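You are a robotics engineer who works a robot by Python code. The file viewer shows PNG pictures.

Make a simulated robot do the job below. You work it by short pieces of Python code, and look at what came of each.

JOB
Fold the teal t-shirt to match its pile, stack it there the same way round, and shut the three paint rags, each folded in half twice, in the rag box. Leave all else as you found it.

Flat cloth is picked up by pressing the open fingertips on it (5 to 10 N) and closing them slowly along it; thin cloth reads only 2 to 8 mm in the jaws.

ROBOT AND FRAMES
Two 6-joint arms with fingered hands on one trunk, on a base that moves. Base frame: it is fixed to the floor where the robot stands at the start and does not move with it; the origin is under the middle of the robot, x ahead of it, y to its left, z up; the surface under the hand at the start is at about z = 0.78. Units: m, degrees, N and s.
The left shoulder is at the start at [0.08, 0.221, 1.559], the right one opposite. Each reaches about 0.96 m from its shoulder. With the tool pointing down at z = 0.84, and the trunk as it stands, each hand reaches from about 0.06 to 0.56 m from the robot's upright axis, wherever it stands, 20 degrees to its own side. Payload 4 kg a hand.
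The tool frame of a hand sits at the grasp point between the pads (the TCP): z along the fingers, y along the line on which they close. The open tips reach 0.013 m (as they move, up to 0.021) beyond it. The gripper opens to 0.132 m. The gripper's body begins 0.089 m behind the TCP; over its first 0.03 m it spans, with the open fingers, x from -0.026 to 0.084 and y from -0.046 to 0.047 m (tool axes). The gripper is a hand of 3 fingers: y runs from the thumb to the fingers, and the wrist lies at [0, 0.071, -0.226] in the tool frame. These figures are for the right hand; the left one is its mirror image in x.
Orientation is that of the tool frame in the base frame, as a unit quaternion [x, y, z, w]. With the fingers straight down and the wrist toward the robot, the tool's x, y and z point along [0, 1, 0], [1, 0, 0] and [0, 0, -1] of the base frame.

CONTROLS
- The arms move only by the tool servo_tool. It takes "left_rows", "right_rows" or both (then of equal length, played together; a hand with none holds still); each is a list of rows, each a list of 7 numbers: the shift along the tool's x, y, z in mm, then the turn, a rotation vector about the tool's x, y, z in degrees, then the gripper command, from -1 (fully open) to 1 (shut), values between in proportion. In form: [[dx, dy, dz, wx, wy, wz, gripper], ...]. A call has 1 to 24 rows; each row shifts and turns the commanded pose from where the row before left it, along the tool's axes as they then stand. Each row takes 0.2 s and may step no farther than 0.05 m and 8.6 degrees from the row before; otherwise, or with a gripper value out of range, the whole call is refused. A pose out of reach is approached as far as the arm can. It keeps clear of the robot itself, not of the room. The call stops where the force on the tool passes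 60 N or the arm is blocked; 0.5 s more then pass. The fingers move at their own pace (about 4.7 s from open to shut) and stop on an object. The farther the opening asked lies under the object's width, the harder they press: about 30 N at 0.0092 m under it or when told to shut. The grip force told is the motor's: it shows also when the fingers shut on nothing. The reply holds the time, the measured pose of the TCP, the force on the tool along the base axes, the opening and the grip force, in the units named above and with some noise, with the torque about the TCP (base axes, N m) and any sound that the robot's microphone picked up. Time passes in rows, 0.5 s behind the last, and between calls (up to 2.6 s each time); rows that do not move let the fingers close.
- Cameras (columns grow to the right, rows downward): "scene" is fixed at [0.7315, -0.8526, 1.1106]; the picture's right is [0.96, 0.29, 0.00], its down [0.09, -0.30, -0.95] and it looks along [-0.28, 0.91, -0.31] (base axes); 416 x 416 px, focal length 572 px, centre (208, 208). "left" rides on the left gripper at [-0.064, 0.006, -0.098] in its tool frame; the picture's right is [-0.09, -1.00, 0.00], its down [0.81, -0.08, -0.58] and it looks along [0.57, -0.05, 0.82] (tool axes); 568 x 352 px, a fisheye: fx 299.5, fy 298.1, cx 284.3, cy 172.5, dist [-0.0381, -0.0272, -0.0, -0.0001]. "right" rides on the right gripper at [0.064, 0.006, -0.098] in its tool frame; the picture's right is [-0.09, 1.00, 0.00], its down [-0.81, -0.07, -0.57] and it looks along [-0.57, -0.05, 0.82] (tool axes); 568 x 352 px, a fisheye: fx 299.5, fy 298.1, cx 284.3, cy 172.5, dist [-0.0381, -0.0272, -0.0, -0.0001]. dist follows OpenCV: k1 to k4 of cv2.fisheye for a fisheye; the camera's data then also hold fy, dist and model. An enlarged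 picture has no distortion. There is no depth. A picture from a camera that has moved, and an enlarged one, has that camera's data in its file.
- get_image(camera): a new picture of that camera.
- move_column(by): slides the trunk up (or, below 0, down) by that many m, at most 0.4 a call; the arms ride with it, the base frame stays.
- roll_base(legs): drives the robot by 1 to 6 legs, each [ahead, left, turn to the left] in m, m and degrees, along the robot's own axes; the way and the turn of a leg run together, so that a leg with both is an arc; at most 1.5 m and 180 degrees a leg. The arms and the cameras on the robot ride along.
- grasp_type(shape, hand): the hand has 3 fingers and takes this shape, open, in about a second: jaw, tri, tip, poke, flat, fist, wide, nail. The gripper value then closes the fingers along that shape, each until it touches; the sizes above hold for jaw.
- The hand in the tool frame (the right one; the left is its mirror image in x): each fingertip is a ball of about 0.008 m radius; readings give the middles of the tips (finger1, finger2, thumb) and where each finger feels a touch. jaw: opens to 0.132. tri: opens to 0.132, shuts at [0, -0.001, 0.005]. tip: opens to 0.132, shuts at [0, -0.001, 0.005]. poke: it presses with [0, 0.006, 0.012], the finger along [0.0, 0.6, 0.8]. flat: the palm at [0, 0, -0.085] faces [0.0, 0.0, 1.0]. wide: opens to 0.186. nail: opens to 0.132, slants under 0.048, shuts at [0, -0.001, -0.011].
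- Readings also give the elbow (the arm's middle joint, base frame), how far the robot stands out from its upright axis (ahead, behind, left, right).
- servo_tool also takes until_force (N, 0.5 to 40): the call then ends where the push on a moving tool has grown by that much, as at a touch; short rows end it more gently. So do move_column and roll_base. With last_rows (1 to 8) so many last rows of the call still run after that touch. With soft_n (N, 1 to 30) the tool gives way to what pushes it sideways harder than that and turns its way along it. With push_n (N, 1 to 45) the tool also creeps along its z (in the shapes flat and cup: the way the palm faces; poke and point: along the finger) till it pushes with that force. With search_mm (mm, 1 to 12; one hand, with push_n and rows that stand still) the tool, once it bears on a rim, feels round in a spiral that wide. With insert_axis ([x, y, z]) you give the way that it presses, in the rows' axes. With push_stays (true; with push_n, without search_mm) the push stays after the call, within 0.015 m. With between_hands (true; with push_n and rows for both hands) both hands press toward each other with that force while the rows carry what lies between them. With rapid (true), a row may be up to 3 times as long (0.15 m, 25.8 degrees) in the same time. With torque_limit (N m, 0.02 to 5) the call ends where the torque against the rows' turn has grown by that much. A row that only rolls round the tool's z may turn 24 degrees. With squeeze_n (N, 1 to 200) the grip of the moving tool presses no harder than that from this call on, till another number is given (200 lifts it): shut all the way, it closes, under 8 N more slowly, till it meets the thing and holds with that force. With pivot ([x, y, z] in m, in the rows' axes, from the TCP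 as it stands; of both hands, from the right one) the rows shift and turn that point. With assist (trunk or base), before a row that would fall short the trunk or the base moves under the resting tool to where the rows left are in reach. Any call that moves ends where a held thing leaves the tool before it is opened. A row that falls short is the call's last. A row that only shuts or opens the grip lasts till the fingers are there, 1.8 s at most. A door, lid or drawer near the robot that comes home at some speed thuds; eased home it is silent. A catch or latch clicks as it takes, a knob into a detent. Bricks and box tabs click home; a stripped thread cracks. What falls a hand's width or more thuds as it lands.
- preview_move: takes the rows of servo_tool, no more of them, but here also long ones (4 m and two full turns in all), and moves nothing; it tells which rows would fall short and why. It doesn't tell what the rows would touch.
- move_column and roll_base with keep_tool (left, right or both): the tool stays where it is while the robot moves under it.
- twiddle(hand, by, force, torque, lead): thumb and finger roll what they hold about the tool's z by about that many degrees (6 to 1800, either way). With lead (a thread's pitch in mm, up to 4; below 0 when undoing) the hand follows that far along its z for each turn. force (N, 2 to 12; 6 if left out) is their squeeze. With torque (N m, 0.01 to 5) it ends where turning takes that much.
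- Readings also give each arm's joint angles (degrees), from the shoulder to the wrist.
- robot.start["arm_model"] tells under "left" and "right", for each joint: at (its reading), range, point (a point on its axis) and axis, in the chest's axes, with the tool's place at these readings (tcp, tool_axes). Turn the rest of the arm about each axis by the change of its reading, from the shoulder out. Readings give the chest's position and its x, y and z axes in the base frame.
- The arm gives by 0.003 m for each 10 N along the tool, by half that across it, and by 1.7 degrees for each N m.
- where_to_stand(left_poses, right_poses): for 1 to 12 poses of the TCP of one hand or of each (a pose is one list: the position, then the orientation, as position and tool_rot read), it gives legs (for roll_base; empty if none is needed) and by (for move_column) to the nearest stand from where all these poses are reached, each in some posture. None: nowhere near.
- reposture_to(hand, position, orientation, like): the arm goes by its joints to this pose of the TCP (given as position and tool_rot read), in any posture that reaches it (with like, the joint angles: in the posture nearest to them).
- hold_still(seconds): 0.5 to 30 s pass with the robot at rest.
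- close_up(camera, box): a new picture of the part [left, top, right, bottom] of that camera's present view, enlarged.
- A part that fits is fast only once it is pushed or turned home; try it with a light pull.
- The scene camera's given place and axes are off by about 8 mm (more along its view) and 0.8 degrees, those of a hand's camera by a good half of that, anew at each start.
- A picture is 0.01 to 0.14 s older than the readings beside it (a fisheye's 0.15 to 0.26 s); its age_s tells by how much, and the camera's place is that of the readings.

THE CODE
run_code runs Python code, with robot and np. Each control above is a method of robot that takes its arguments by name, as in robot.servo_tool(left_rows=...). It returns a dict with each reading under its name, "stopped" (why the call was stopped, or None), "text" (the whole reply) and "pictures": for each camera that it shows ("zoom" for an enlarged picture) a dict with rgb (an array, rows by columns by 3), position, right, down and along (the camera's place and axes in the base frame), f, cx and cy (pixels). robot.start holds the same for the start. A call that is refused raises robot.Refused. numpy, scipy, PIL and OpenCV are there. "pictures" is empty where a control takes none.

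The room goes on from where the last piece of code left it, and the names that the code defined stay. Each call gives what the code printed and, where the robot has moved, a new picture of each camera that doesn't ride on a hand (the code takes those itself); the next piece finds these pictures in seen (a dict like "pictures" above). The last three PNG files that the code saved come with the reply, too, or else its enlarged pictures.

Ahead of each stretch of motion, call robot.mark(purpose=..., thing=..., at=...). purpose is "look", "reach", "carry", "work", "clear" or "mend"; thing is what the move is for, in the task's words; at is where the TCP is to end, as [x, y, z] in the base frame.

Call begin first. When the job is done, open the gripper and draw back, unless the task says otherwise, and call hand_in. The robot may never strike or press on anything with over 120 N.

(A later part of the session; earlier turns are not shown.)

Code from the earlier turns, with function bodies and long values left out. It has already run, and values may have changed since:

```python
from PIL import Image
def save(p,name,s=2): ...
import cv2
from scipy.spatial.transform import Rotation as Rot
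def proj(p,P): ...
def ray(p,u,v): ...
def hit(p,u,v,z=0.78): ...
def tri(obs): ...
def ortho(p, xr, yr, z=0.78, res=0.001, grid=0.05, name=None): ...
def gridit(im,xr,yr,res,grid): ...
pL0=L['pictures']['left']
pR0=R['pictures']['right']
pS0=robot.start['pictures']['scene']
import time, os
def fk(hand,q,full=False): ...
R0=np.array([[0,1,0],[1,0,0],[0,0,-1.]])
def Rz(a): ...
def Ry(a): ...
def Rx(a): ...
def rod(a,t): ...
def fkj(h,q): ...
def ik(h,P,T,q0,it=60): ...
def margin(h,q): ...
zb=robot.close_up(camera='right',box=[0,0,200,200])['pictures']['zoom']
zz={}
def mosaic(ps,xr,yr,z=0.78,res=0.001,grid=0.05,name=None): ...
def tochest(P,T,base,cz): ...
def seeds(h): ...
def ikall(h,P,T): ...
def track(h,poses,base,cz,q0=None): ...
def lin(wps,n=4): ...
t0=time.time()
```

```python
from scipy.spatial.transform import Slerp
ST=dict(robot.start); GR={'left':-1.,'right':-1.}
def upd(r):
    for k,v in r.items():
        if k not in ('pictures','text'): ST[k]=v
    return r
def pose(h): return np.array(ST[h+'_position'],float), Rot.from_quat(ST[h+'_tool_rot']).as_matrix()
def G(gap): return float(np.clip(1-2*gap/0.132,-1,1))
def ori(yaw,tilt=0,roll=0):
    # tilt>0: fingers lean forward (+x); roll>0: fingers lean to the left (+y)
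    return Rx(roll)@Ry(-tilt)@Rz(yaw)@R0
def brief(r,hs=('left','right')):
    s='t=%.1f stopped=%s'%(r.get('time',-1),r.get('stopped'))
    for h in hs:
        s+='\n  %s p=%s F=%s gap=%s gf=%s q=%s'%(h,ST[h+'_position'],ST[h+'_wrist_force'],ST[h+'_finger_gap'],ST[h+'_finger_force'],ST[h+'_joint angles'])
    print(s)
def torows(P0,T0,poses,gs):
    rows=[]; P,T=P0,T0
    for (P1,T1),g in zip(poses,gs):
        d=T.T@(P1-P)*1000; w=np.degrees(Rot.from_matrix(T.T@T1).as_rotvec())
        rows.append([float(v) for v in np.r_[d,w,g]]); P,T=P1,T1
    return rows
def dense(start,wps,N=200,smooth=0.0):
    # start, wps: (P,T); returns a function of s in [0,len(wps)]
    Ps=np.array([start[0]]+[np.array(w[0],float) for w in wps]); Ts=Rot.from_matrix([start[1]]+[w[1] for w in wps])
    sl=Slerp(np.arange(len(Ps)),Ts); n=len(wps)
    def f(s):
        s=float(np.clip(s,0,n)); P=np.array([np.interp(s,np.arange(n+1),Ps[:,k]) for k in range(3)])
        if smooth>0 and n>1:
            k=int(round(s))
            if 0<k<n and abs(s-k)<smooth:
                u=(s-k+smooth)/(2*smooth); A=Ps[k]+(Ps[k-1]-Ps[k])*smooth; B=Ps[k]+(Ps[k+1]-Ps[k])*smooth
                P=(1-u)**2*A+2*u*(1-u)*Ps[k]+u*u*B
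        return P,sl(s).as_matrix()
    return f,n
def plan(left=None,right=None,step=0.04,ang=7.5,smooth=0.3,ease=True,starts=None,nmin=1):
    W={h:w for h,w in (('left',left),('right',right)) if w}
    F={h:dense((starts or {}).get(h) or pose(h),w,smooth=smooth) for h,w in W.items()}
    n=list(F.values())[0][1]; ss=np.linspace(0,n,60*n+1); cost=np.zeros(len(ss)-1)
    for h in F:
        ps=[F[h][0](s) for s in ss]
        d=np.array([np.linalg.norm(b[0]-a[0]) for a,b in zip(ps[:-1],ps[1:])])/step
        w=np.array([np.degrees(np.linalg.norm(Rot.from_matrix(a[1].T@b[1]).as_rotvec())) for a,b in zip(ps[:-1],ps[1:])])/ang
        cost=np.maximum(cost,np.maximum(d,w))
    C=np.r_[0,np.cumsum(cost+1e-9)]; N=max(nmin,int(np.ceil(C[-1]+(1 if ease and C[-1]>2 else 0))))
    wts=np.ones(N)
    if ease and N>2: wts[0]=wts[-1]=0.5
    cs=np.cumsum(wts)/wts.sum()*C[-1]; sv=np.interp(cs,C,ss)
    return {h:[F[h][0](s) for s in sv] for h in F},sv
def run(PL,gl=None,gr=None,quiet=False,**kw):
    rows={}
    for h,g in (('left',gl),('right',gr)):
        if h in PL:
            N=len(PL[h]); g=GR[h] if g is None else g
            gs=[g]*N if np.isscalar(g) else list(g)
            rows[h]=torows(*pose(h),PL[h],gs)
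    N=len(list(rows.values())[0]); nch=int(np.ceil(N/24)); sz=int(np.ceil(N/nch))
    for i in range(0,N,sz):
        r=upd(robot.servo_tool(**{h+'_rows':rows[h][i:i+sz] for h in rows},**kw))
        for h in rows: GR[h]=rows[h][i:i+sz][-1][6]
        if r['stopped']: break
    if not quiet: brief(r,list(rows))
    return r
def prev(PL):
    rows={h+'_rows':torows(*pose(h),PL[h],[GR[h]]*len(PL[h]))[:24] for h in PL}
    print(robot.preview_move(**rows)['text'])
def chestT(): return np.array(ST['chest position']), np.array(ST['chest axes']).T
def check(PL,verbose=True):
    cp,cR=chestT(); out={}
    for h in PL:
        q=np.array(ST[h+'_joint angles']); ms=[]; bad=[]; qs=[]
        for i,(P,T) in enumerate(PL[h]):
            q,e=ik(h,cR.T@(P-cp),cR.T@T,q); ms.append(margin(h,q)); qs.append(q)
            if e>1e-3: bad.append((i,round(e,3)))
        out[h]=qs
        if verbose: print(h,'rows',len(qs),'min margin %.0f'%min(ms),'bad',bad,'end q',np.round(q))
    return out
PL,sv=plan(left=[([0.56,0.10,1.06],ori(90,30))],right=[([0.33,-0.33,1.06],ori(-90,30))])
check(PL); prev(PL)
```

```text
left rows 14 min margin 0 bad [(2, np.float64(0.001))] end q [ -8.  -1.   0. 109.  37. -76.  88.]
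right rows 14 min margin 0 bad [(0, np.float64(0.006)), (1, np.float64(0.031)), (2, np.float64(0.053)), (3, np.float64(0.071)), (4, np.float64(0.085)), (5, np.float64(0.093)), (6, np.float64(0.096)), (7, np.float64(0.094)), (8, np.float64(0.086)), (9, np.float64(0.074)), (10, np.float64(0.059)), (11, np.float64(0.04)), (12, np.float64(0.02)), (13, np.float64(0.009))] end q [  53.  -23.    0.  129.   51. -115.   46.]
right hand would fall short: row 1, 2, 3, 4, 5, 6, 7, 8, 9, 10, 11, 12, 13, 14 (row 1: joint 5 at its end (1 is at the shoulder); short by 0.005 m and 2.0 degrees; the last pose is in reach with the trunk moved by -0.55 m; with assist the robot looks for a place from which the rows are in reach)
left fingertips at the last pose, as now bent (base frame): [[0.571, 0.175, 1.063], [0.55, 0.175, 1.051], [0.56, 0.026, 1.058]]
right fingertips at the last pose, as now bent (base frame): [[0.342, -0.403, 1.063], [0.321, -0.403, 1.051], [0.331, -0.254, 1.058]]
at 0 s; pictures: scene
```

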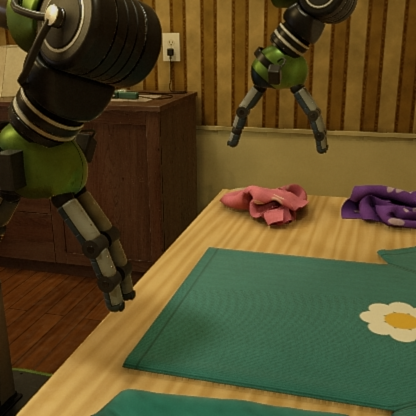

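```python
cp,cR=chestT()
for P in ([0.33,-0.33,1.04],[0.34,-0.30,1.0]):
  for roll in (-20,0,20):
    for yaw in (-90,-120):
      s=''
      for tilt in (20,30,40,50):
        q,e=ik('right',cR.T@(np.array(P)-cp),cR.T@ori(yaw,tilt,roll),[53,-23,0,129,51,-100,46]); s+=' | t%d e%.3f m%.0f'%(tilt,e,margin('right',q))
      print(P,'roll',roll,'yaw',yaw,s,np.round(q))
```

```text
[0.33, -0.33, 1.04] roll -20 yaw -90  | t20 e0.000 m14 | t30 e0.000 m14 | t40 e0.000 m16 | t50 e0.000 m20 [ 59. -37.   0. 127.  47. -94.   7.]
[0.33, -0.33, 1.04] roll -20 yaw -120  | t20 e0.000 m14 | t30 e0.000 m15 | t40 e0.000 m19 | t50 e0.000 m22 [ 67. -38.   0. 123.  65. -93.  22.]
[0.33, -0.33, 1.04] roll 0 yaw -90  | t20 e0.019 m0 | t30 e0.000 m1 | t40 e0.000 m3 | t50 e0.000 m3 [  67.  -29.    0.  121.   59. -112.   17.]
[0.33, -0.33, 1.04] roll 0 yaw -120  | t20 e0.000 m13 | t30 e0.000 m14 | t40 e0.000 m13 | t50 e0.000 m9 [  72.  -31.    0.  117.   74. -106.   39.]
[0.33, -0.33, 1.04] roll 20 yaw -90  | t20 e0.089 m0 | t30 e0.070 m0 | t40 e0.055 m0 | t50 e0.047 m0 [  72.  -22.    0.  111.   73. -115.   32.]
[0.33, -0.33, 1.04] roll 20 yaw -120  | t20 e0.000 m1 | t30 e0.000 m3 | t40 e0.000 m3 | t50 e0.000 m3 [  75.  -25.    0.  109.   85. -112.   56.]
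[0.34, -0.3, 1.0] roll -20 yaw -90  | t20 e0.000 m20 | t30 e0.000 m20 | t40 e0.000 m22 | t50 e0.000 m26 [ 48. -39.   0. 121.  47. -81.   8.]
[0.34, -0.3, 1.0] roll -20 yaw -120  | t20 e0.000 m20 | t30 e0.000 m21 | t40 e0.000 m25 | t50 e0.000 m27 [ 56. -39.   0. 116.  66. -80.  19.]
[0.34, -0.3, 1.0] roll 0 yaw -90  | t20 e0.000 m7 | t30 e0.000 m11 | t40 e0.000 m13 | t50 e0.000 m13 [  60.  -31.    0.  115.   58. -102.   14.]
[0.34, -0.3, 1.0] roll 0 yaw -120  | t20 e0.000 m24 | t30 e0.000 m25 | t40 e0.000 m23 | t50 e0.000 m18 [ 65. -33.   0. 111.  74. -97.  33.]
[0.34, -0.3, 1.0] roll 20 yaw -90  | t20 e0.037 m0 | t30 e0.019 m0 | t40 e0.006 m0 | t50 e0.001 m0 [  66.  -24.    0.  105.   70. -115.   25.]
[0.34, -0.3, 1.0] roll 20 yaw -120  | t20 e0.000 m9 | t30 e0.000 m11 | t40 e0.000 m10 | t50 e0.000 m9 [  70.  -27.    0.  103.   83. -106.   48.]
at 0 s; pictures: none, as the robot has not moved
```

```python
PL,sv=plan(left=[([0.56,0.08,0.96],ori(30,18,5)),([0.56,0.10,1.06],ori(90,30,5))],right=[([0.385,-0.37,0.90],ori(-30,18,-12)),([0.34,-0.31,1.04],ori(-90,30,-12))],smooth=0.5)
o=check(PL)
if min(margin('right',q) for q in o['right'])>0.3:
    robot.mark(purpose='look',thing='teal t-shirt and its pile',at=[0.34,-0.31,1.04])
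    t0=time.time(); r=run(PL); print(time.time()-t0); print(r['text'])
    def snap(h):
        return robot.get_image(camera=h)['pictures'][h]
    pL1=snap('left'); pR1=snap('right'); save(pL1,'left.png'); save(pR1,'right.png')
else: print([round(margin('right',q)) for q in o['right']])
```

```text
left rows 14 min margin 1 bad [] end q [-10.  -0.   0. 109.  31. -77.  90.]
right rows 14 min margin 0 bad [] end q [ 39. -30.   0. 131.  39. -99.  45.]
[0, 0, 1, 3, 5, 5, 5, 5, 6, 7, 9, 11, 14, 16]
at 0 s; pictures: none, as the robot has not moved
```

```python
PL,sv=plan(left=[([0.56,0.08,0.96],ori(30,18,5)),([0.56,0.10,1.06],ori(90,30,5))],right=[([0.385,-0.37,0.895],ori(-30,20,-14)),([0.34,-0.31,1.04],ori(-90,30,-12))],smooth=0.5)
o=check(PL)
def snap(h): return robot.get_image(camera=h)['pictures'][h]
robot.mark(purpose='look',thing='teal t-shirt and its pile',at=[0.34,-0.31,1.04])
t0=time.time(); r=run(PL); print(time.time()-t0); print(r['text'])
pL1=snap('left'); pR1=snap('right'); save(pL1,'left.png'); save(pR1,'right.png')
```

```text
left rows 15 min margin 1 bad [] end q [-10.  -0.   0. 109.  31. -77.  90.]
right rows 15 min margin 1 bad [] end q [ 39. -30.   0. 131.  39. -99.  45.]
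t=4.0 stopped=None
  left p=[0.5583, 0.1007, 1.0552] F=[1.1, 0.3, -0.3] gap=0.1318 gf=0.1 q=[-10.0, 0.2, 0.0, 108.7, 31.8, -79.8, 87.1]
  right p=[0.3482, -0.3201, 1.0135] F=[0.7, -1.5, 0.0] gap=0.1318 gf=0.1 q=[36.0, -25.8, 0.0, 126.2, 32.6, -103.1, 37.7]
3.704209327697754
time: 4.0
left_position: [0.5583, 0.1007, 1.0552]
left_tool_rot: [0.041, 0.966, 0.045, 0.253]
left_wrist_force: [1.1, 0.3, -0.3]
left_moment: [-0.06, 0.13, -0.02]
left_finger_gap: 0.1318
left_finger_force: 0.1
left_shape: jaw
left_fingertips: [[-0.0122, 0.0748, 0.0048], [0.0119, 0.0744, 0.0056], [0.0002, -0.0746, 0.0036]]
left_joint angles: [-10.0, 0.2, 0.0, 108.7, 31.8, -79.8, 87.1]
left_elbow: [0.119, 0.214, 1.185]
right_position: [0.3482, -0.3201, 1.0135]
right_tool_rot: [0.958, 0.121, 0.23, 0.121]
right_wrist_force: [0.7, -1.5, 0.0]
right_moment: [0.21, 0.09, 0.09]
right_finger_gap: 0.1318
right_finger_force: 0.1
right_shape: jaw
right_fingertips: [[0.0121, 0.0736, 0.0045], [-0.0119, 0.0744, 0.0045], [-0.0001, -0.0751, 0.0034]]
right_joint angles: [36.0, -25.8, 0.0, 126.2, 32.6, -103.1, 37.7]
right_elbow: [-0.025, -0.145, 1.205]
right hand out of reach, approached as far as the arm can: row 14 (row 14: the arm would meet the robot's body; short by 0.019 m and 7.0 degrees)
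left joints allow a turn about the tool's z of: [60.0, -70.0]
right joints allow a turn about the tool's z of: [0.0, -220.0]
trunk travel left (down, up): [-0.812, 0.028]
robot x, y, heading: [0.0018, -0.004, 0.1]
stands out: [0.59, 0.29, 0.3, 0.41]
chest position: [0.0018, -0.0003, 1.5592]
chest axes: [[1.0, 0.0, -0.0012], [0.0, 1.0, 0.0002], [0.0012, -0.0002, 1.0]]
at 4 s; pictures: scene, left.png, right.png
```

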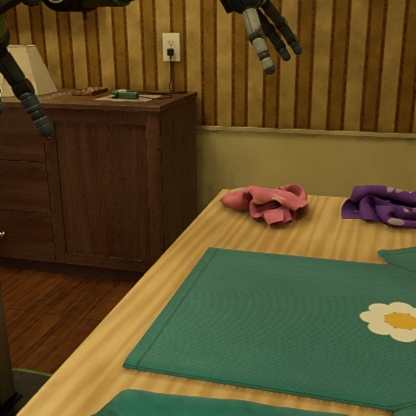

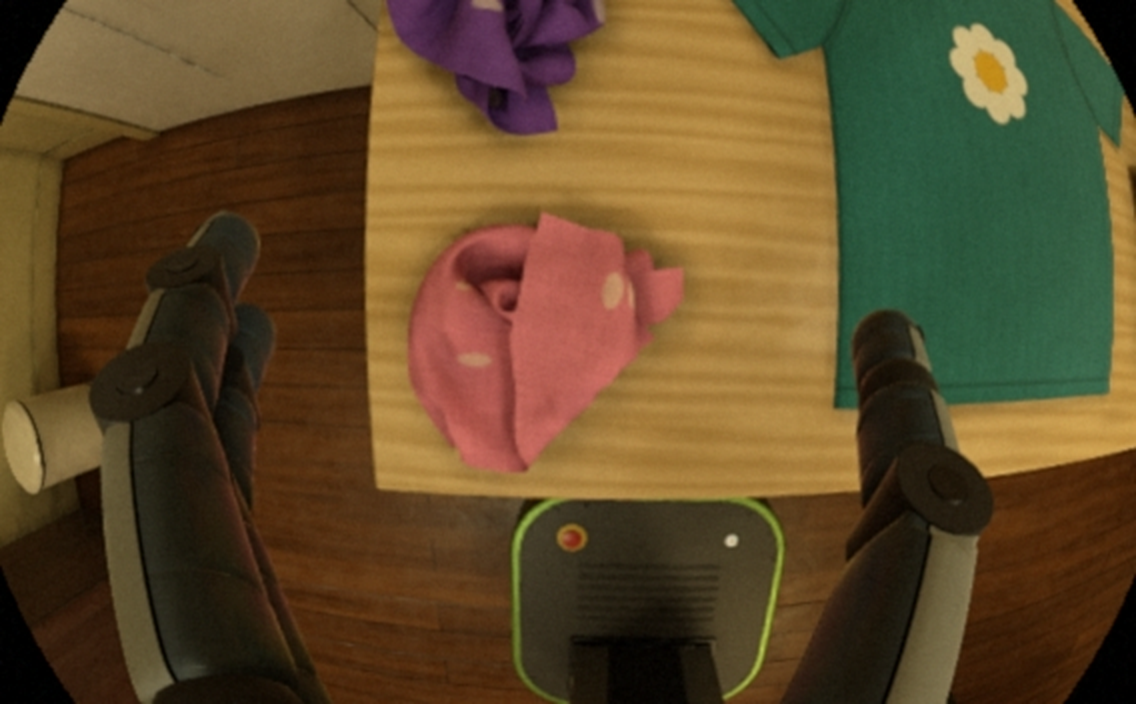

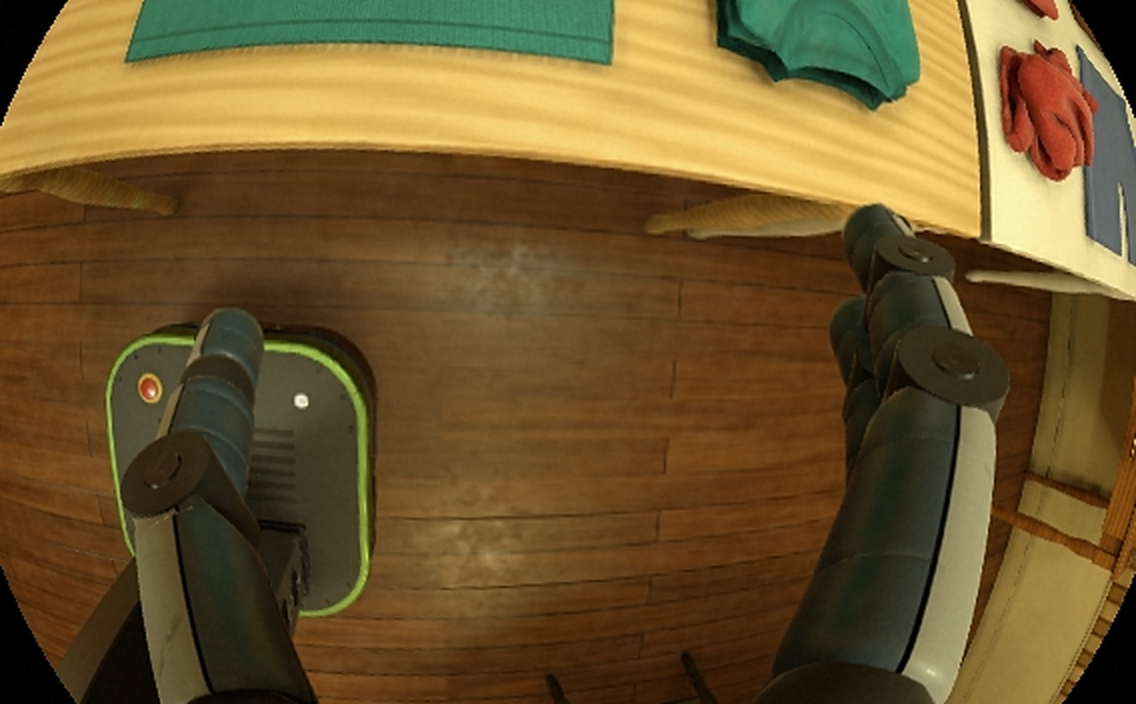

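```python
print(hit(pR1,170/2,205/2,0.0),hit(pR1,650/2,224/2,0.0),hit(pR1,690/2,234/2,0.0))
for uv in ((375,400),(320,328),(180,325),(372,560)): print(uv,hit(pR1,uv[0]/2,uv[1]/2,0.05).round(3),hit(pR1,uv[0]/2,uv[1]/2,0.15).round(3))
z1=robot.close_up(camera='right',box=[330,0,490,60])['pictures']['zoom']
z2=robot.close_up(camera='right',box=[280,0,568,80])['pictures']['zoom']
z3=robot.close_up(camera='left',box=[340,0,568,120])['pictures']['zoom']
```

```text
[0.44585147 0.23947144 0.        ] [ 0.47599074 -0.73870936  0.        ] [ 0.46735605 -0.83032962  0.        ]
(375, 400) [ 0.101 -0.225  0.05 ] [ 0.125 -0.231  0.15 ]
(320, 328) [ 0.227 -0.117  0.05 ] [ 0.239 -0.133  0.15 ]
(180, 325) [0.216 0.174 0.05 ] [0.229 0.131 0.15 ]
(372, 560) [-0.234 -0.218  0.05 ] [-0.179 -0.225  0.15 ]
at 4 s; pictures: 028_zoom.png, 029_zoom.png, 030_zoom.png
```

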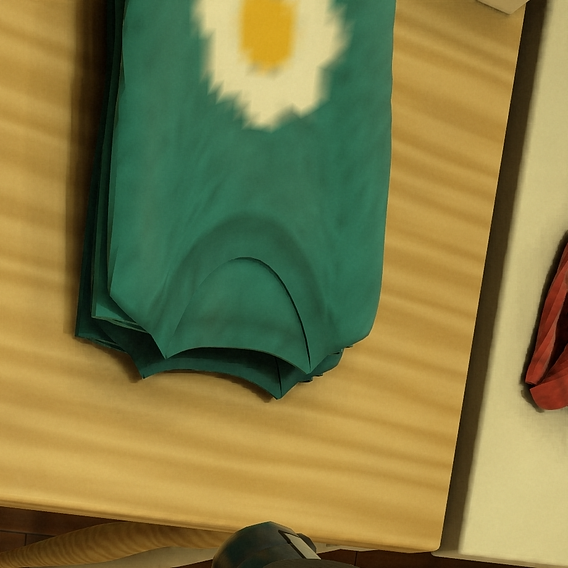

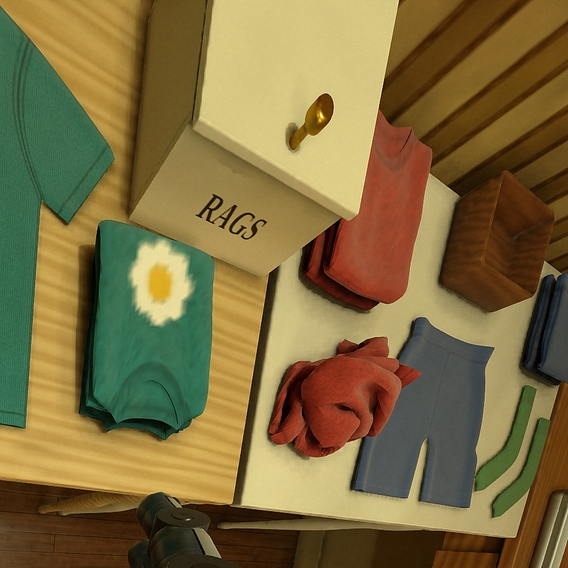

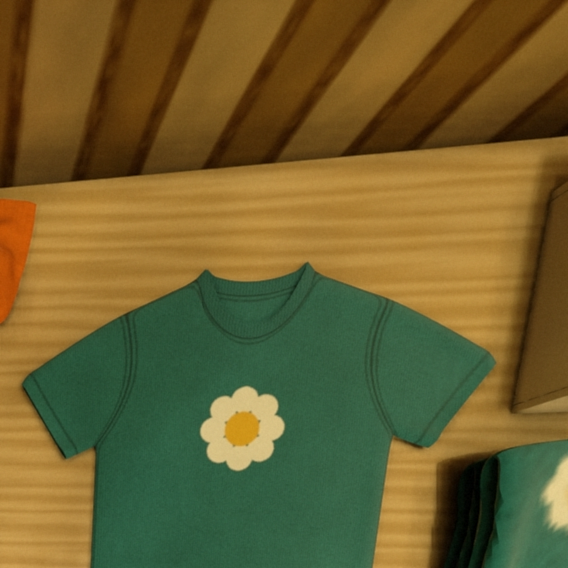

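```python
z4=robot.close_up(camera='left',box=[380,0,568,230])['pictures']['zoom']
z5=robot.close_up(camera='left',box=[480,0,568,90])['pictures']['zoom']
mosaic([z3,z4],(0.42,1.06),(-0.75,0.1),z=0.781,res=0.0008,name='a.png')
ortho(z2,(0.42,1.06),(-0.85,-0.3),z=0.82,res=0.0007,name='b.png')
Image.fromarray(z5['rgb']).resize((1136,1136),Image.LANCZOS).save('c.png')
```

```text
at 4 s; pictures: a.png, b.png, c.png
```

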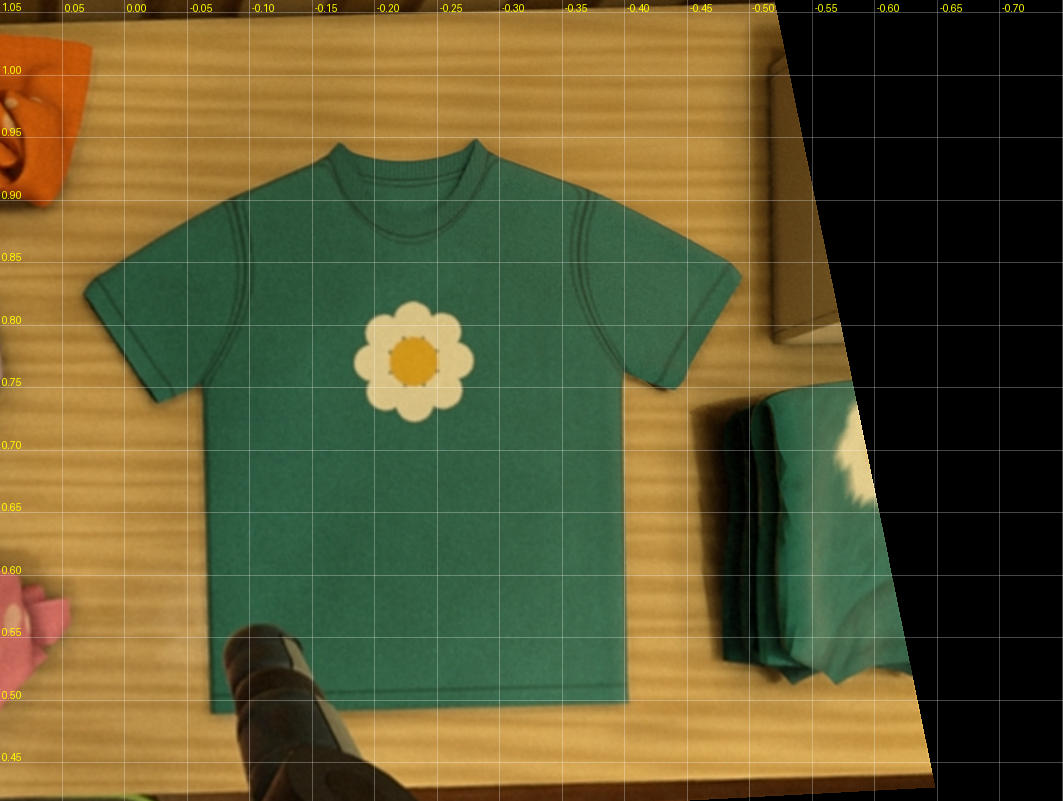

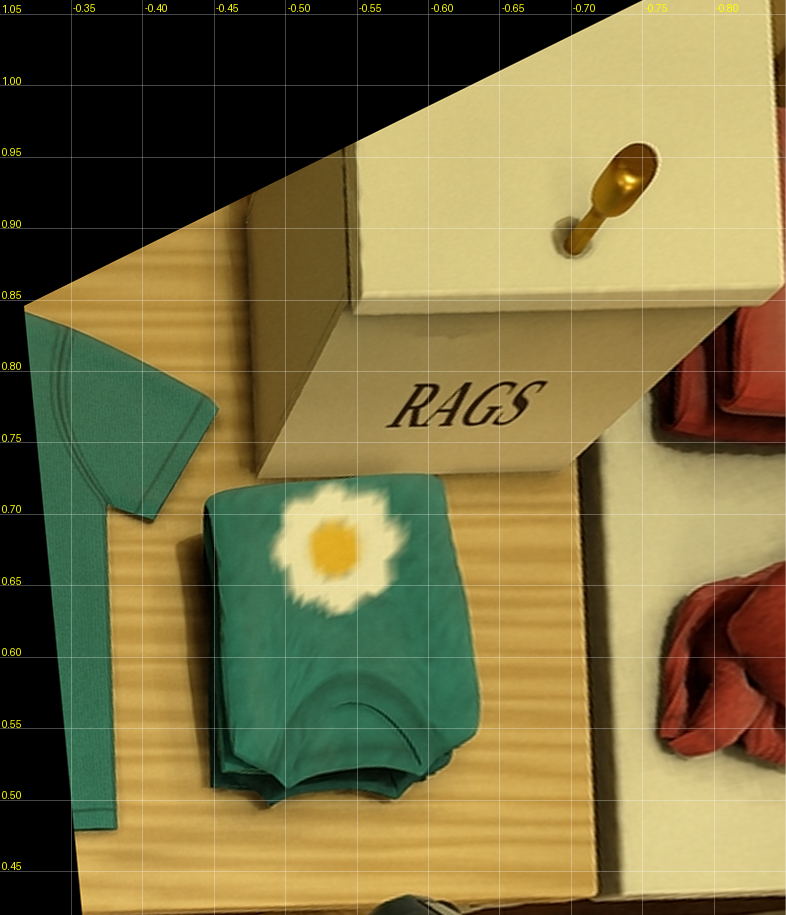

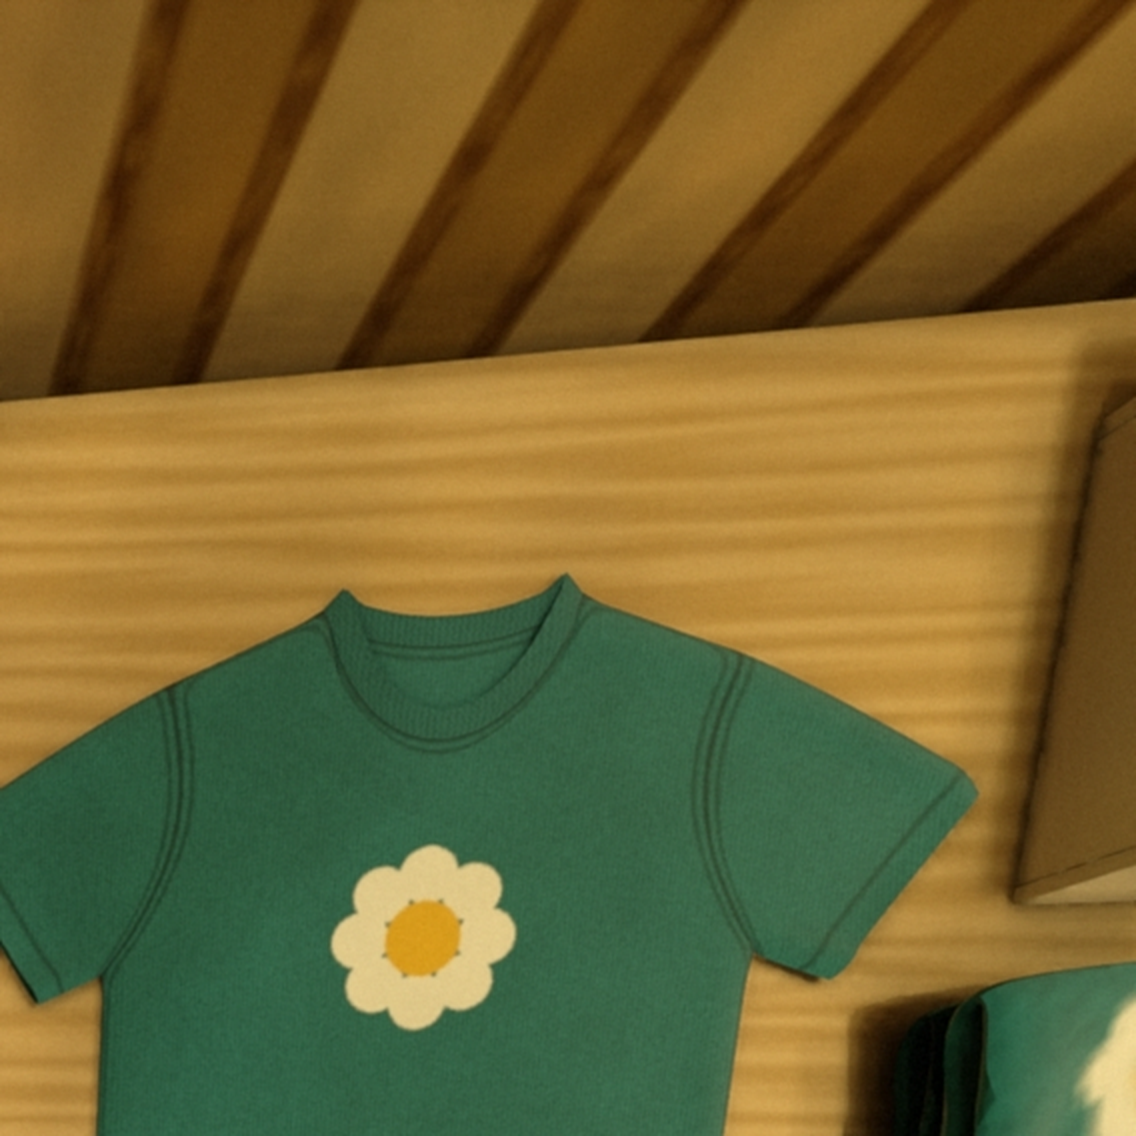

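```python
def look_at(cam,P,half,p=None):
    p=p or snap(cam); u,v=proj(p,np.array(P,float)); H,W=p['rgb'].shape[:2]
    print('uv',u,v)
    box=[int(max(0,u-half)),int(max(0,v-half)),int(min(W,u+half)),int(min(H,v+half))]
    return robot.close_up(camera=cam,box=box)['pictures']['zoom']
print(tri([(z2,158,278),(z1,266,35),(pR0,1043/2,425/2)]))
print(tri([(z1,166,358),(z2,110,428),(pR0,765/2,413/2)]))
z6=robot.close_up(camera='left',box=[520,40,568,190])['pictures']['zoom']
z7=robot.close_up(camera='right',box=[345,0,465,20])['pictures']['zoom']
z8=robot.close_up(camera='right',box=[340,0,470,130])['pictures']['zoom']
for n,z in (('a',z6),('b',z7)): save(z,n+'.png')
```

```text
(array([ 0.65774626, -0.52276117,  0.8351807 ]), [0.007681375130811303, 0.0005155681868850933, 0.007519570138521116])
(array([ 0.48892453, -0.47395112,  0.85586849]), [0.0029952086220912492, 0.0054215719229948195, 0.0028557301160848218])
at 4 s; pictures: a.png, b.png
```

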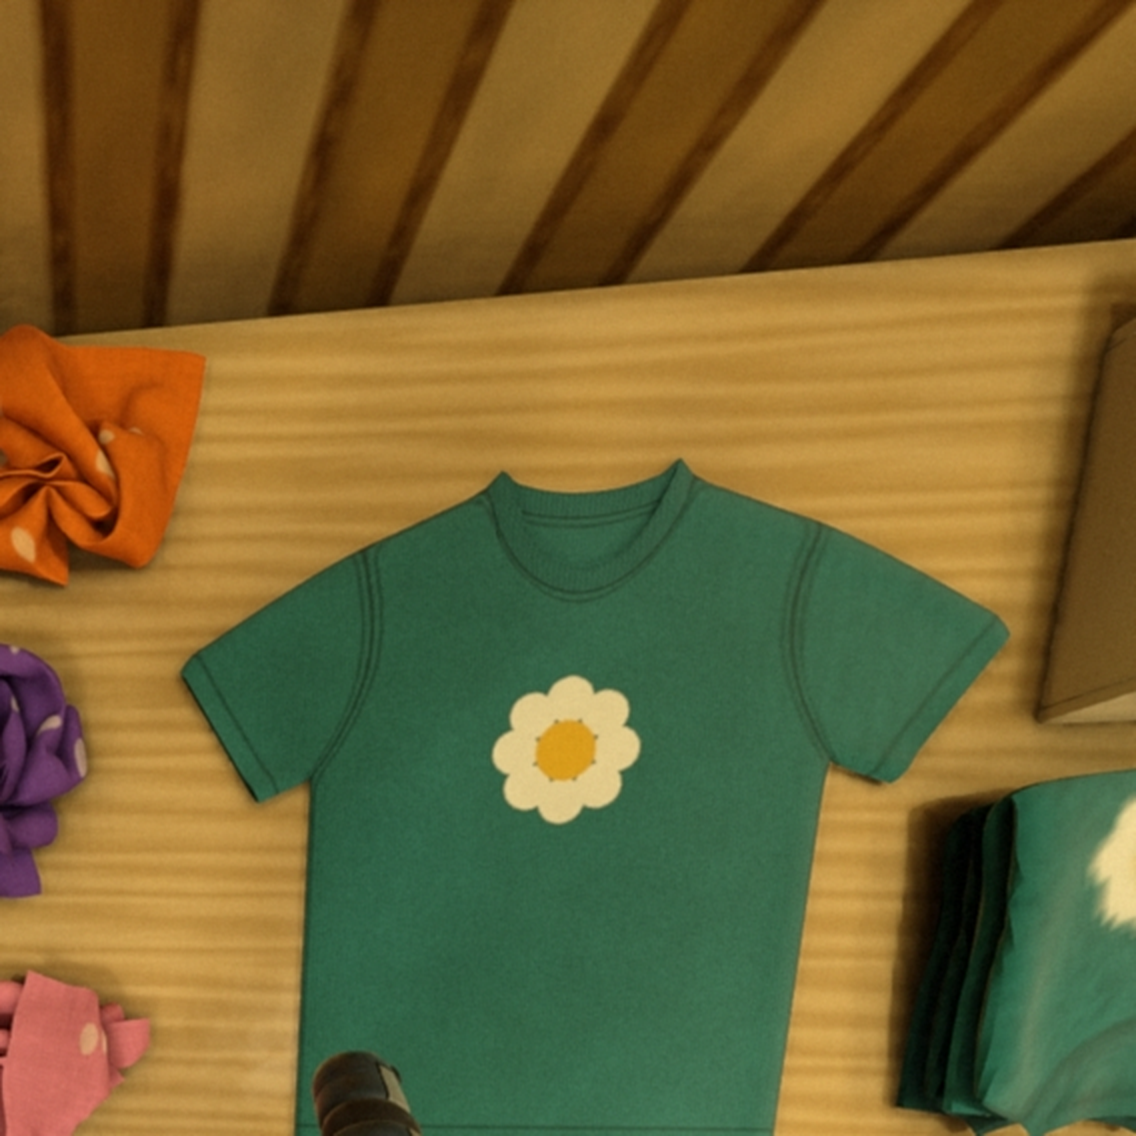

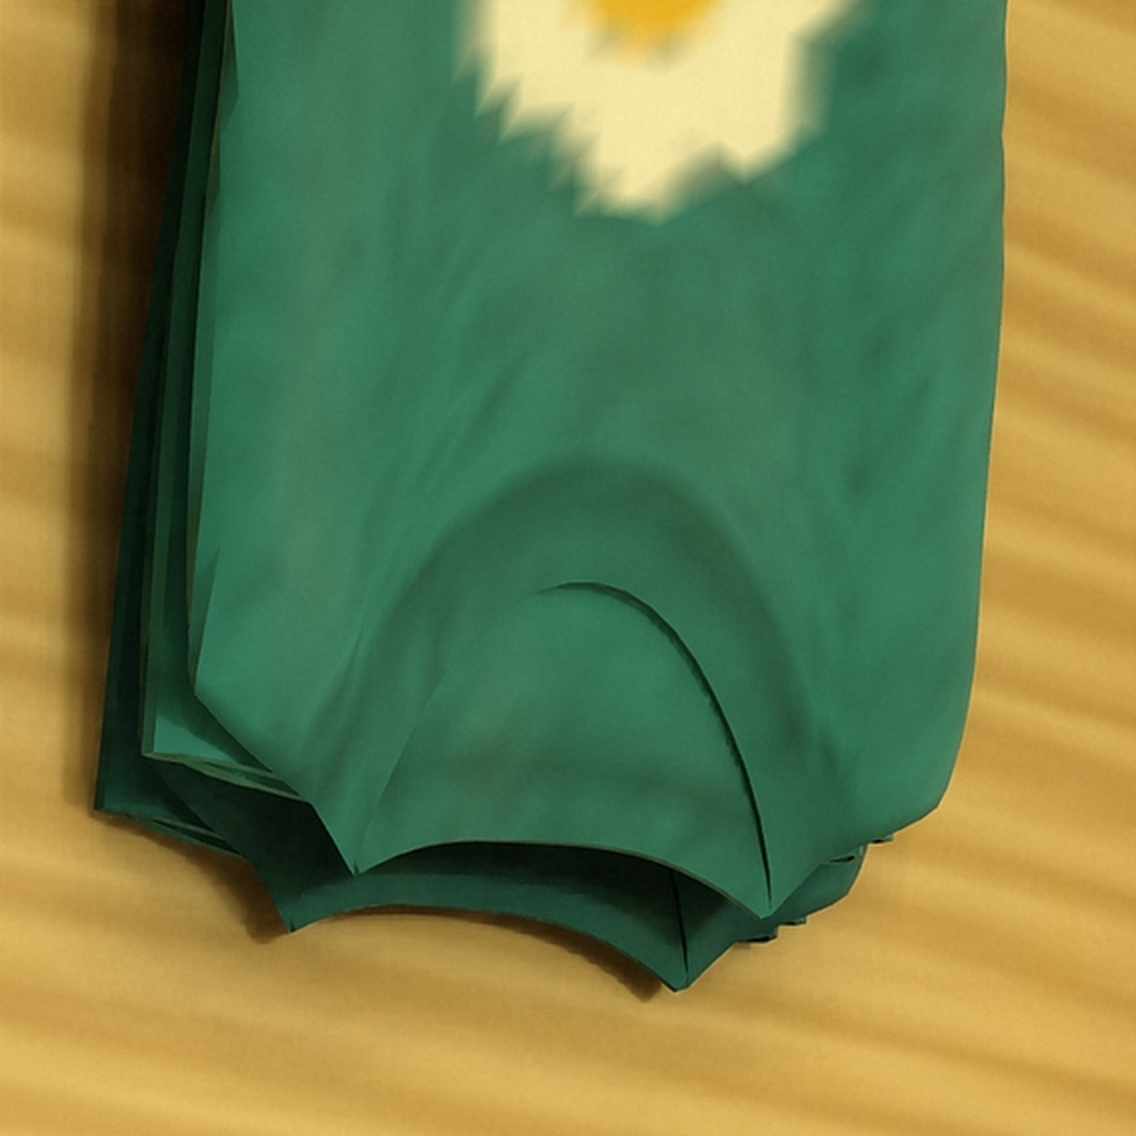

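```python
print('flat collar',hit(z6,503/2,471/2,0.781),hit(z6,681/2,459/2,0.781), np.linalg.norm(hit(z6,503/2,471/2,0.781)-hit(z6,681/2,459/2,0.781)))
for z in (0.79,0.80,0.81,0.82,0.83):
    a=hit(z7,357/2,874/2,z); b=hit(z7,768/2,918/2,z); print(z,a.round(3),b.round(3),round(np.linalg.norm(a-b),4),'shoulders',hit(z7,196/2,693/2,z).round(3),hit(z7,942/2,808/2,z).round(3),'far',hit(z2,100,222,z).round(3),hit(z2,213,260,z).round(3),'fl',hit(z2,158,278,z).round(3))
print('bottom corner',hit(z7,95/2,808/2,0.781).round(3),hit(z6,898/2,1104/2,0.781).round(3))
print(tri([(z7,196/2,693/2),(z6,978/2,1095/2)]))
print(tri([(z2,100,222),(z6,1012/2,797/2)]))
print(tri([(z7,95/2,808/2),(z6,898/2,1104/2)]))
print('hem R',tri([(pR1,612/2,64/2),(pR0,716/2,99/2),(pL1,1110/2,392/2),(pS0,246/2,735/2)]))
print('hem L',tri([(pR1,126/2,62/2),(pL1,835/2,407/2),(pS0,418/2,494/2)]))
```

```text
flat collar [ 0.94569201 -0.1720563   0.781     ] [ 0.9484257  -0.28151696  0.781     ] 0.10949478857414689
0.79 [ 0.523 -0.523  0.79 ] [ 0.533 -0.626  0.79 ] 0.1037 shoulders [ 0.549 -0.482  0.79 ] [ 0.564 -0.668  0.79 ] far [ 0.745 -0.46   0.79 ] [ 0.76  -0.639  0.79 ] fl [ 0.712 -0.554  0.79 ]
0.8 [ 0.518 -0.516  0.8  ] [ 0.528 -0.616  0.8  ] 0.1007 shoulders [ 0.543 -0.476  0.8  ] [ 0.558 -0.657  0.8  ] far [ 0.733 -0.455  0.8  ] [ 0.749 -0.628  0.8  ] fl [ 0.702 -0.546  0.8  ]
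0.81 [ 0.513 -0.509  0.81 ] [ 0.523 -0.606  0.81 ] 0.0976 shoulders [ 0.537 -0.47   0.81 ] [ 0.552 -0.646  0.81 ] far [ 0.722 -0.45   0.81 ] [ 0.737 -0.618  0.81 ] fl [ 0.691 -0.539  0.81 ]
0.82 [ 0.508 -0.502  0.82 ] [ 0.518 -0.596  0.82 ] 0.0945 shoulders [ 0.532 -0.465  0.82 ] [ 0.546 -0.635  0.82 ] far [ 0.71  -0.445  0.82 ] [ 0.725 -0.608  0.82 ] fl [ 0.681 -0.531  0.82 ]
0.83 [ 0.503 -0.495  0.83 ] [ 0.512 -0.586  0.83 ] 0.0915 shoulders [ 0.526 -0.459  0.83 ] [ 0.54  -0.623  0.83 ] far [ 0.699 -0.44   0.83 ] [ 0.713 -0.597  0.83 ] fl [ 0.67  -0.523  0.83 ]
bottom corner [ 0.528 -0.468  0.781] [ 0.533 -0.48   0.781]
(array([ 0.54015669, -0.47189996,  0.81302631]), [0.004457524876600018, 0.004457524876599836])
(array([ 0.7186458 , -0.44925127,  0.81808121]), [0.0042345571104720914, 0.004234557110471974])
(array([ 0.53037334, -0.46877737,  0.78481233]), [0.004388998642767917, 0.004388998642767959])
hem R (array([ 0.49776125, -0.40056004,  0.77881505]), [0.006002083451606311, 0.005992686902934447, 0.005531181599880717, 0.0047526740367814175])
hem L (array([ 0.48900844, -0.06695678,  0.77990816]), [0.00456375681325386, 0.0032421762934432847, 0.002762668033071117])
at 4 s; pictures: none, as the robot has not moved
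```

```python
import itertools
def segd(a,b,c,d):
    u=b-a; v=d-c; w=a-c; A=u@u; B=u@v; C=v@v; D=u@w; E=v@w; den=A*C-B*B
    s=np.clip((B*E-C*D)/den,0,1) if den>1e-12 else 0.
    t=np.clip((B*s+E)/C,0,1); s=np.clip((B*t-D)/A,0,1)
    return np.linalg.norm(a+s*u-c-t*v)
def caps(h,q):
    P,T,J,pts=fkj(h,q)
    return [(pts[1],pts[2],0.06),(pts[2],pts[4],0.06),(pts[4],P-T[:,2]*0.125,0.058),(P-T[:,2]*0.11,P-T[:,2]*0.0,0.04)]
def armarm(ql,qr):
    return min(segd(a,b,c,d)-r1-r2 for a,b,r1 in caps('left',ql) for c,d,r2 in caps('right',qr))
def bodyclear(h,q):
    # column behind, trunk under the chest (rough)
    m=1
    for a,b,r in caps(h,q)[1:]:
        for t in np.linspace(0,1,5):
            p=a+(b-a)*t
            d1=np.linalg.norm([max(p[0]+0.11,0),max(abs(p[1])-0.14,0)])-0.085
            d2=np.linalg.norm([max(p[0]-0.10,0),max(abs(p[1])-0.10,0),max(-0.25-p[2],0)])-0.07
            m=min(m,d1,d2)
    return m
SG={'left':1,'right':-1}
def sol(h,P,T,base,cz,q0=None):
    Pc,Tc=tochest(P,T,base,cz)
    if q0 is None: q0=[0,10,0,90,30,-80,70]
    q,e=ik(h,Pc,Tc,q0,40)
    return q,(min(margin(h,q),bodyclear(h,q)*400+5) if e<1e-3 else -e*500)
def bestori(h,P,base,cz,yaws,tilts,rolls,q0=None):
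    out=[]
    for y,t,r in itertools.product(yaws,tilts,rolls):
        q,m=sol(h,P,ori(y,t,r),base,cz,q0); out.append((round(m),y,t,r,q))
    out.sort(key=lambda a:-a[0]); return out
t0=time.time()
for far,near in (('right','left'),('left','right')):
  for bx,by,th in [(bx,by,th*(1 if far=='right' else -1)) for bx in (0.24,0.30) for by in (-0.18,-0.28) for th in (0,25)]:
    for cz in (1.32,1.40,1.48):
        b=(bx,by,th); s=''
        mf=sol(far,[0.89,-0.14,0.785],ori(90*SG[far],5),b,cz)[1]; mn=sol(near,[0.52,-0.145,0.785],ori(90*SG[near],0),b,cz)[1]
        if min(mf,mn)<3: continue
        for P in ([0.04,1.13],[-0.36,0.80]):
            for h,x in ((far,0.89),(near,0.52)):
                o=bestori(h,[x,*P],b,cz,[90*SG[h]],(0,25),(-25,0,25) if P[1]>1 else (0,25))[0]; s+=' | %s'%(o[:4],)
        print(far,b,cz,'grasp',round(mf),round(mn),s)
print(time.time()-t0)
```

```text
right (0.24, -0.18, 0) 1.32 grasp 39 20  | (41, -90, 25, 25) | (-23, 90, 0, -25) | (32, -90, 25, 0) | (23, 90, 0, 0)
right (0.24, -0.18, 0) 1.4 grasp 35 33  | (49, -90, 25, 25) | (-44, 90, 25, -25) | (42, -90, 25, 0) | (28, 90, 0, 0)
right (0.24, -0.18, 25) 1.32 grasp 29 25  | (32, -90, 25, 25) | (-12, 90, 25, -25) | (24, -90, 25, 0) | (15, 90, 0, 0)
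right (0.24, -0.18, 25) 1.4 grasp 40 36  | (37, -90, 25, 25) | (-1, 90, 25, -25) | (34, -90, 25, 0) | (23, 90, 25, 0)
right (0.24, -0.18, 25) 1.48 grasp 50 43  | (42, -90, 25, 25) | (2, 90, 25, -25) | (44, -90, 25, 0) | (23, 90, 25, 0)
right (0.24, -0.28, 0) 1.32 grasp 39 13  | (44, -90, 25, 25) | (-23, 90, 25, -25) | (41, -90, 25, 25) | (21, 90, 0, 0)
right (0.24, -0.28, 25) 1.32 grasp 38 15  | (36, -90, 25, 25) | (-13, 90, 25, -25) | (33, -90, 25, 0) | (21, 90, 0, 0)
right (0.24, -0.28, 25) 1.4 grasp 49 25  | (41, -90, 25, 25) | (-25, 90, 25, -25) | (44, -90, 25, 0) | (32, 90, 25, 0)
right (0.24, -0.28, 25) 1.48 grasp 34 36  | (47, -90, 25, 25) | (-20, 90, 25, 25) | (54, -90, 25, 0) | (34, 90, 0, 0)
right (0.3, -0.18, 0) 1.32 grasp 35 15  | (38, -90, 25, 25) | (-35, 90, 0, -25) | (30, -90, 25, 0) | (15, 90, 0, 0)
right (0.3, -0.18, 0) 1.4 grasp 46 28  | (44, -90, 25, 25) | (-62, 90, 0, -25) | (40, -90, 25, 0) | (19, 90, 0, 0)
right (0.3, -0.18, 0) 1.48 grasp 32 39  | (38, -90, 0, 25) | (-54, 90, 0, 25) | (50, -90, 25, 0) | (24, 90, 0, 0)
right (0.3, -0.18, 25) 1.32 grasp 28 19  | (24, -90, 25, 25) | (-19, 90, 0, -25) | (22, -90, 25, 0) | (9, 90, 25, 0)
right (0.3, -0.18, 25) 1.4 grasp 39 34  | (27, -90, 25, 25) | (-25, 90, 25, -25) | (32, -90, 25, 0) | (25, 90, 0, 0)
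right (0.3, -0.18, 25) 1.48 grasp 50 48  | (33, -90, 25, 25) | (-14, 90, 25, -25) | (41, -90, 25, 0) | (26, 90, 0, 0)
right (0.3, -0.28, 0) 1.32 grasp 44 11  | (37, -90, 25, 25) | (-30, 90, 25, -25) | (40, -90, 25, 25) | (15, 90, 0, 0)
right (0.3, -0.28, 0) 1.4 grasp 42 12  | (42, -90, 0, 25) | (-68, 90, 25, -25) | (45, -90, 25, 25) | (28, 90, 0, 0)
right (0.3, -0.28, 25) 1.32 grasp 36 17  | (31, -90, 25, 25) | (-17, 90, 25, -25) | (33, -90, 25, 0) | (14, 90, 0, 0)
right (0.3, -0.28, 25) 1.4 grasp 47 28  | (35, -90, 25, 25) | (-40, 90, 25, -25) | (43, -90, 25, 0) | (29, 90, 0, 0)
right (0.3, -0.28, 25) 1.48 grasp 53 37  | (41, -90, 25, 25) | (-38, 90, 25, 25) | (47, -90, 25, 0) | (37, 90, 0, 0)
left (0.24, -0.18, 0) 1.32 grasp 32 23  | (11, 90, 25, -25) | (4, -90, 0, 25) | (48, 90, 25, 0) | (3, -90, 0, 0)
left (0.24, -0.18, 0) 1.4 grasp 44 37  | (14, 90, 25, -25) | (11, -90, 0, 25) | (35, 90, 25, 0) | (2, -90, 0, 0)
left (0.24, -0.18, -25) 1.32 grasp 23 24  | (4, 90, 25, -25) | (7, -90, 0, 25) | (49, 90, 25, 0) | (18, -90, 25, 0)
left (0.24, -0.18, -25) 1.4 grasp 33 32  | (5, 90, 25, -25) | (3, -90, 0, 25) | (52, 90, 25, 25) | (27, -90, 25, 0)
left (0.24, -0.18, -25) 1.48 grasp 45 39  | (8, 90, 25, -25) | (8, -90, 0, 25) | (51, 90, 25, 0) | (28, -90, 0, 0)
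left (0.24, -0.28, 0) 1.32 grasp 24 26  | (5, 90, 25, -25) | (5, -90, 0, 0) | (46, 90, 25, 25) | (16, -90, 0, 0)
left (0.24, -0.28, 0) 1.4 grasp 36 33  | (7, 90, 25, -25) | (10, -90, 0, 25) | (46, 90, 25, 0) | (26, -90, 0, 0)
left (0.24, -0.28, -25) 1.32 grasp 15 21  | (-6, 90, 25, -25) | (-7, -90, 0, 25) | (46, 90, 25, 0) | (26, -90, 25, 25)
left (0.24, -0.28, -25) 1.4 grasp 25 27  | (-4, 90, 25, -25) | (-7, -90, 0, 25) | (49, 90, 25, 0) | (33, -90, 25, 0)
left (0.24, -0.28, -25) 1.48 grasp 37 24  | (0, 90, 25, -25) | (-2, -90, 0, 25) | (51, 90, 25, 0) | (45, -90, 25, 0)
left (0.3, -0.18, 0) 1.32 grasp 28 17  | (8, 90, 25, -25) | (-1, -90, 0, 25) | (44, 90, 0, 0) | (-14, -90, 0, 0)
left (0.3, -0.18, 0) 1.4 grasp 39 33  | (11, 90, 25, -25) | (3, -90, 0, 0) | (37, 90, 25, 0) | (-14, -90, 0, 0)
left (0.3, -0.18, 0) 1.48 grasp 43 44  | (14, 90, 25, -25) | (4, -90, 0, 0) | (24, 90, 25, 0) | (1, -90, 0, 25)
left (0.3, -0.18, -25) 1.32 grasp 21 17  | (1, 90, 25, -25) | (-7, -90, 0, 25) | (43, 90, 25, 0) | (13, -90, 25, 0)
left (0.3, -0.18, -25) 1.4 grasp 32 32  | (2, 90, 25, -25) | (-2, -90, 25, -25) | (45, 90, 0, 0) | (26, -90, 25, 0)
left (0.3, -0.18, -25) 1.48 grasp 42 42  | (4, 90, 25, -25) | (-6, -90, 0, 25) | (47, 90, 0, 0) | (29, -90, 0, 0)
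left (0.3, -0.28, 0) 1.32 grasp 20 18  | (2, 90, 25, -25) | (1, -90, 0, 0) | (37, 90, 25, 0) | (10, -90, 0, 0)
left (0.3, -0.28, 0) 1.4 grasp 31 24  | (4, 90, 25, -25) | (2, -90, 0, 25) | (45, 90, 0, 0) | (24, -90, 0, 0)
left (0.3, -0.28, 0) 1.48 grasp 43 30  | (6, 90, 25, -25) | (5, -90, 0, 25) | (39, 90, 25, 0) | (33, -90, 0, 0)
left (0.3, -0.28, -25) 1.32 grasp 13 13  | (-13, 90, 25, -25) | (-4, -90, 0, -25) | (41, 90, 25, 0) | (21, -90, 25, 25)
left (0.3, -0.28, -25) 1.4 grasp 23 28  | (-15, 90, 25, -25) | (-17, -90, 0, 25) | (47, 90, 25, 0) | (33, -90, 0, 0)
left (0.3, -0.28, -25) 1.48 grasp 33 31  | (-13, 90, 25, -25) | (-13, -90, 25, 0) | (48, 90, 0, 0) | (43, -90, 0, 0)
3.086777448654175
at 4 s; pictures: none, as the robot has not moved
```

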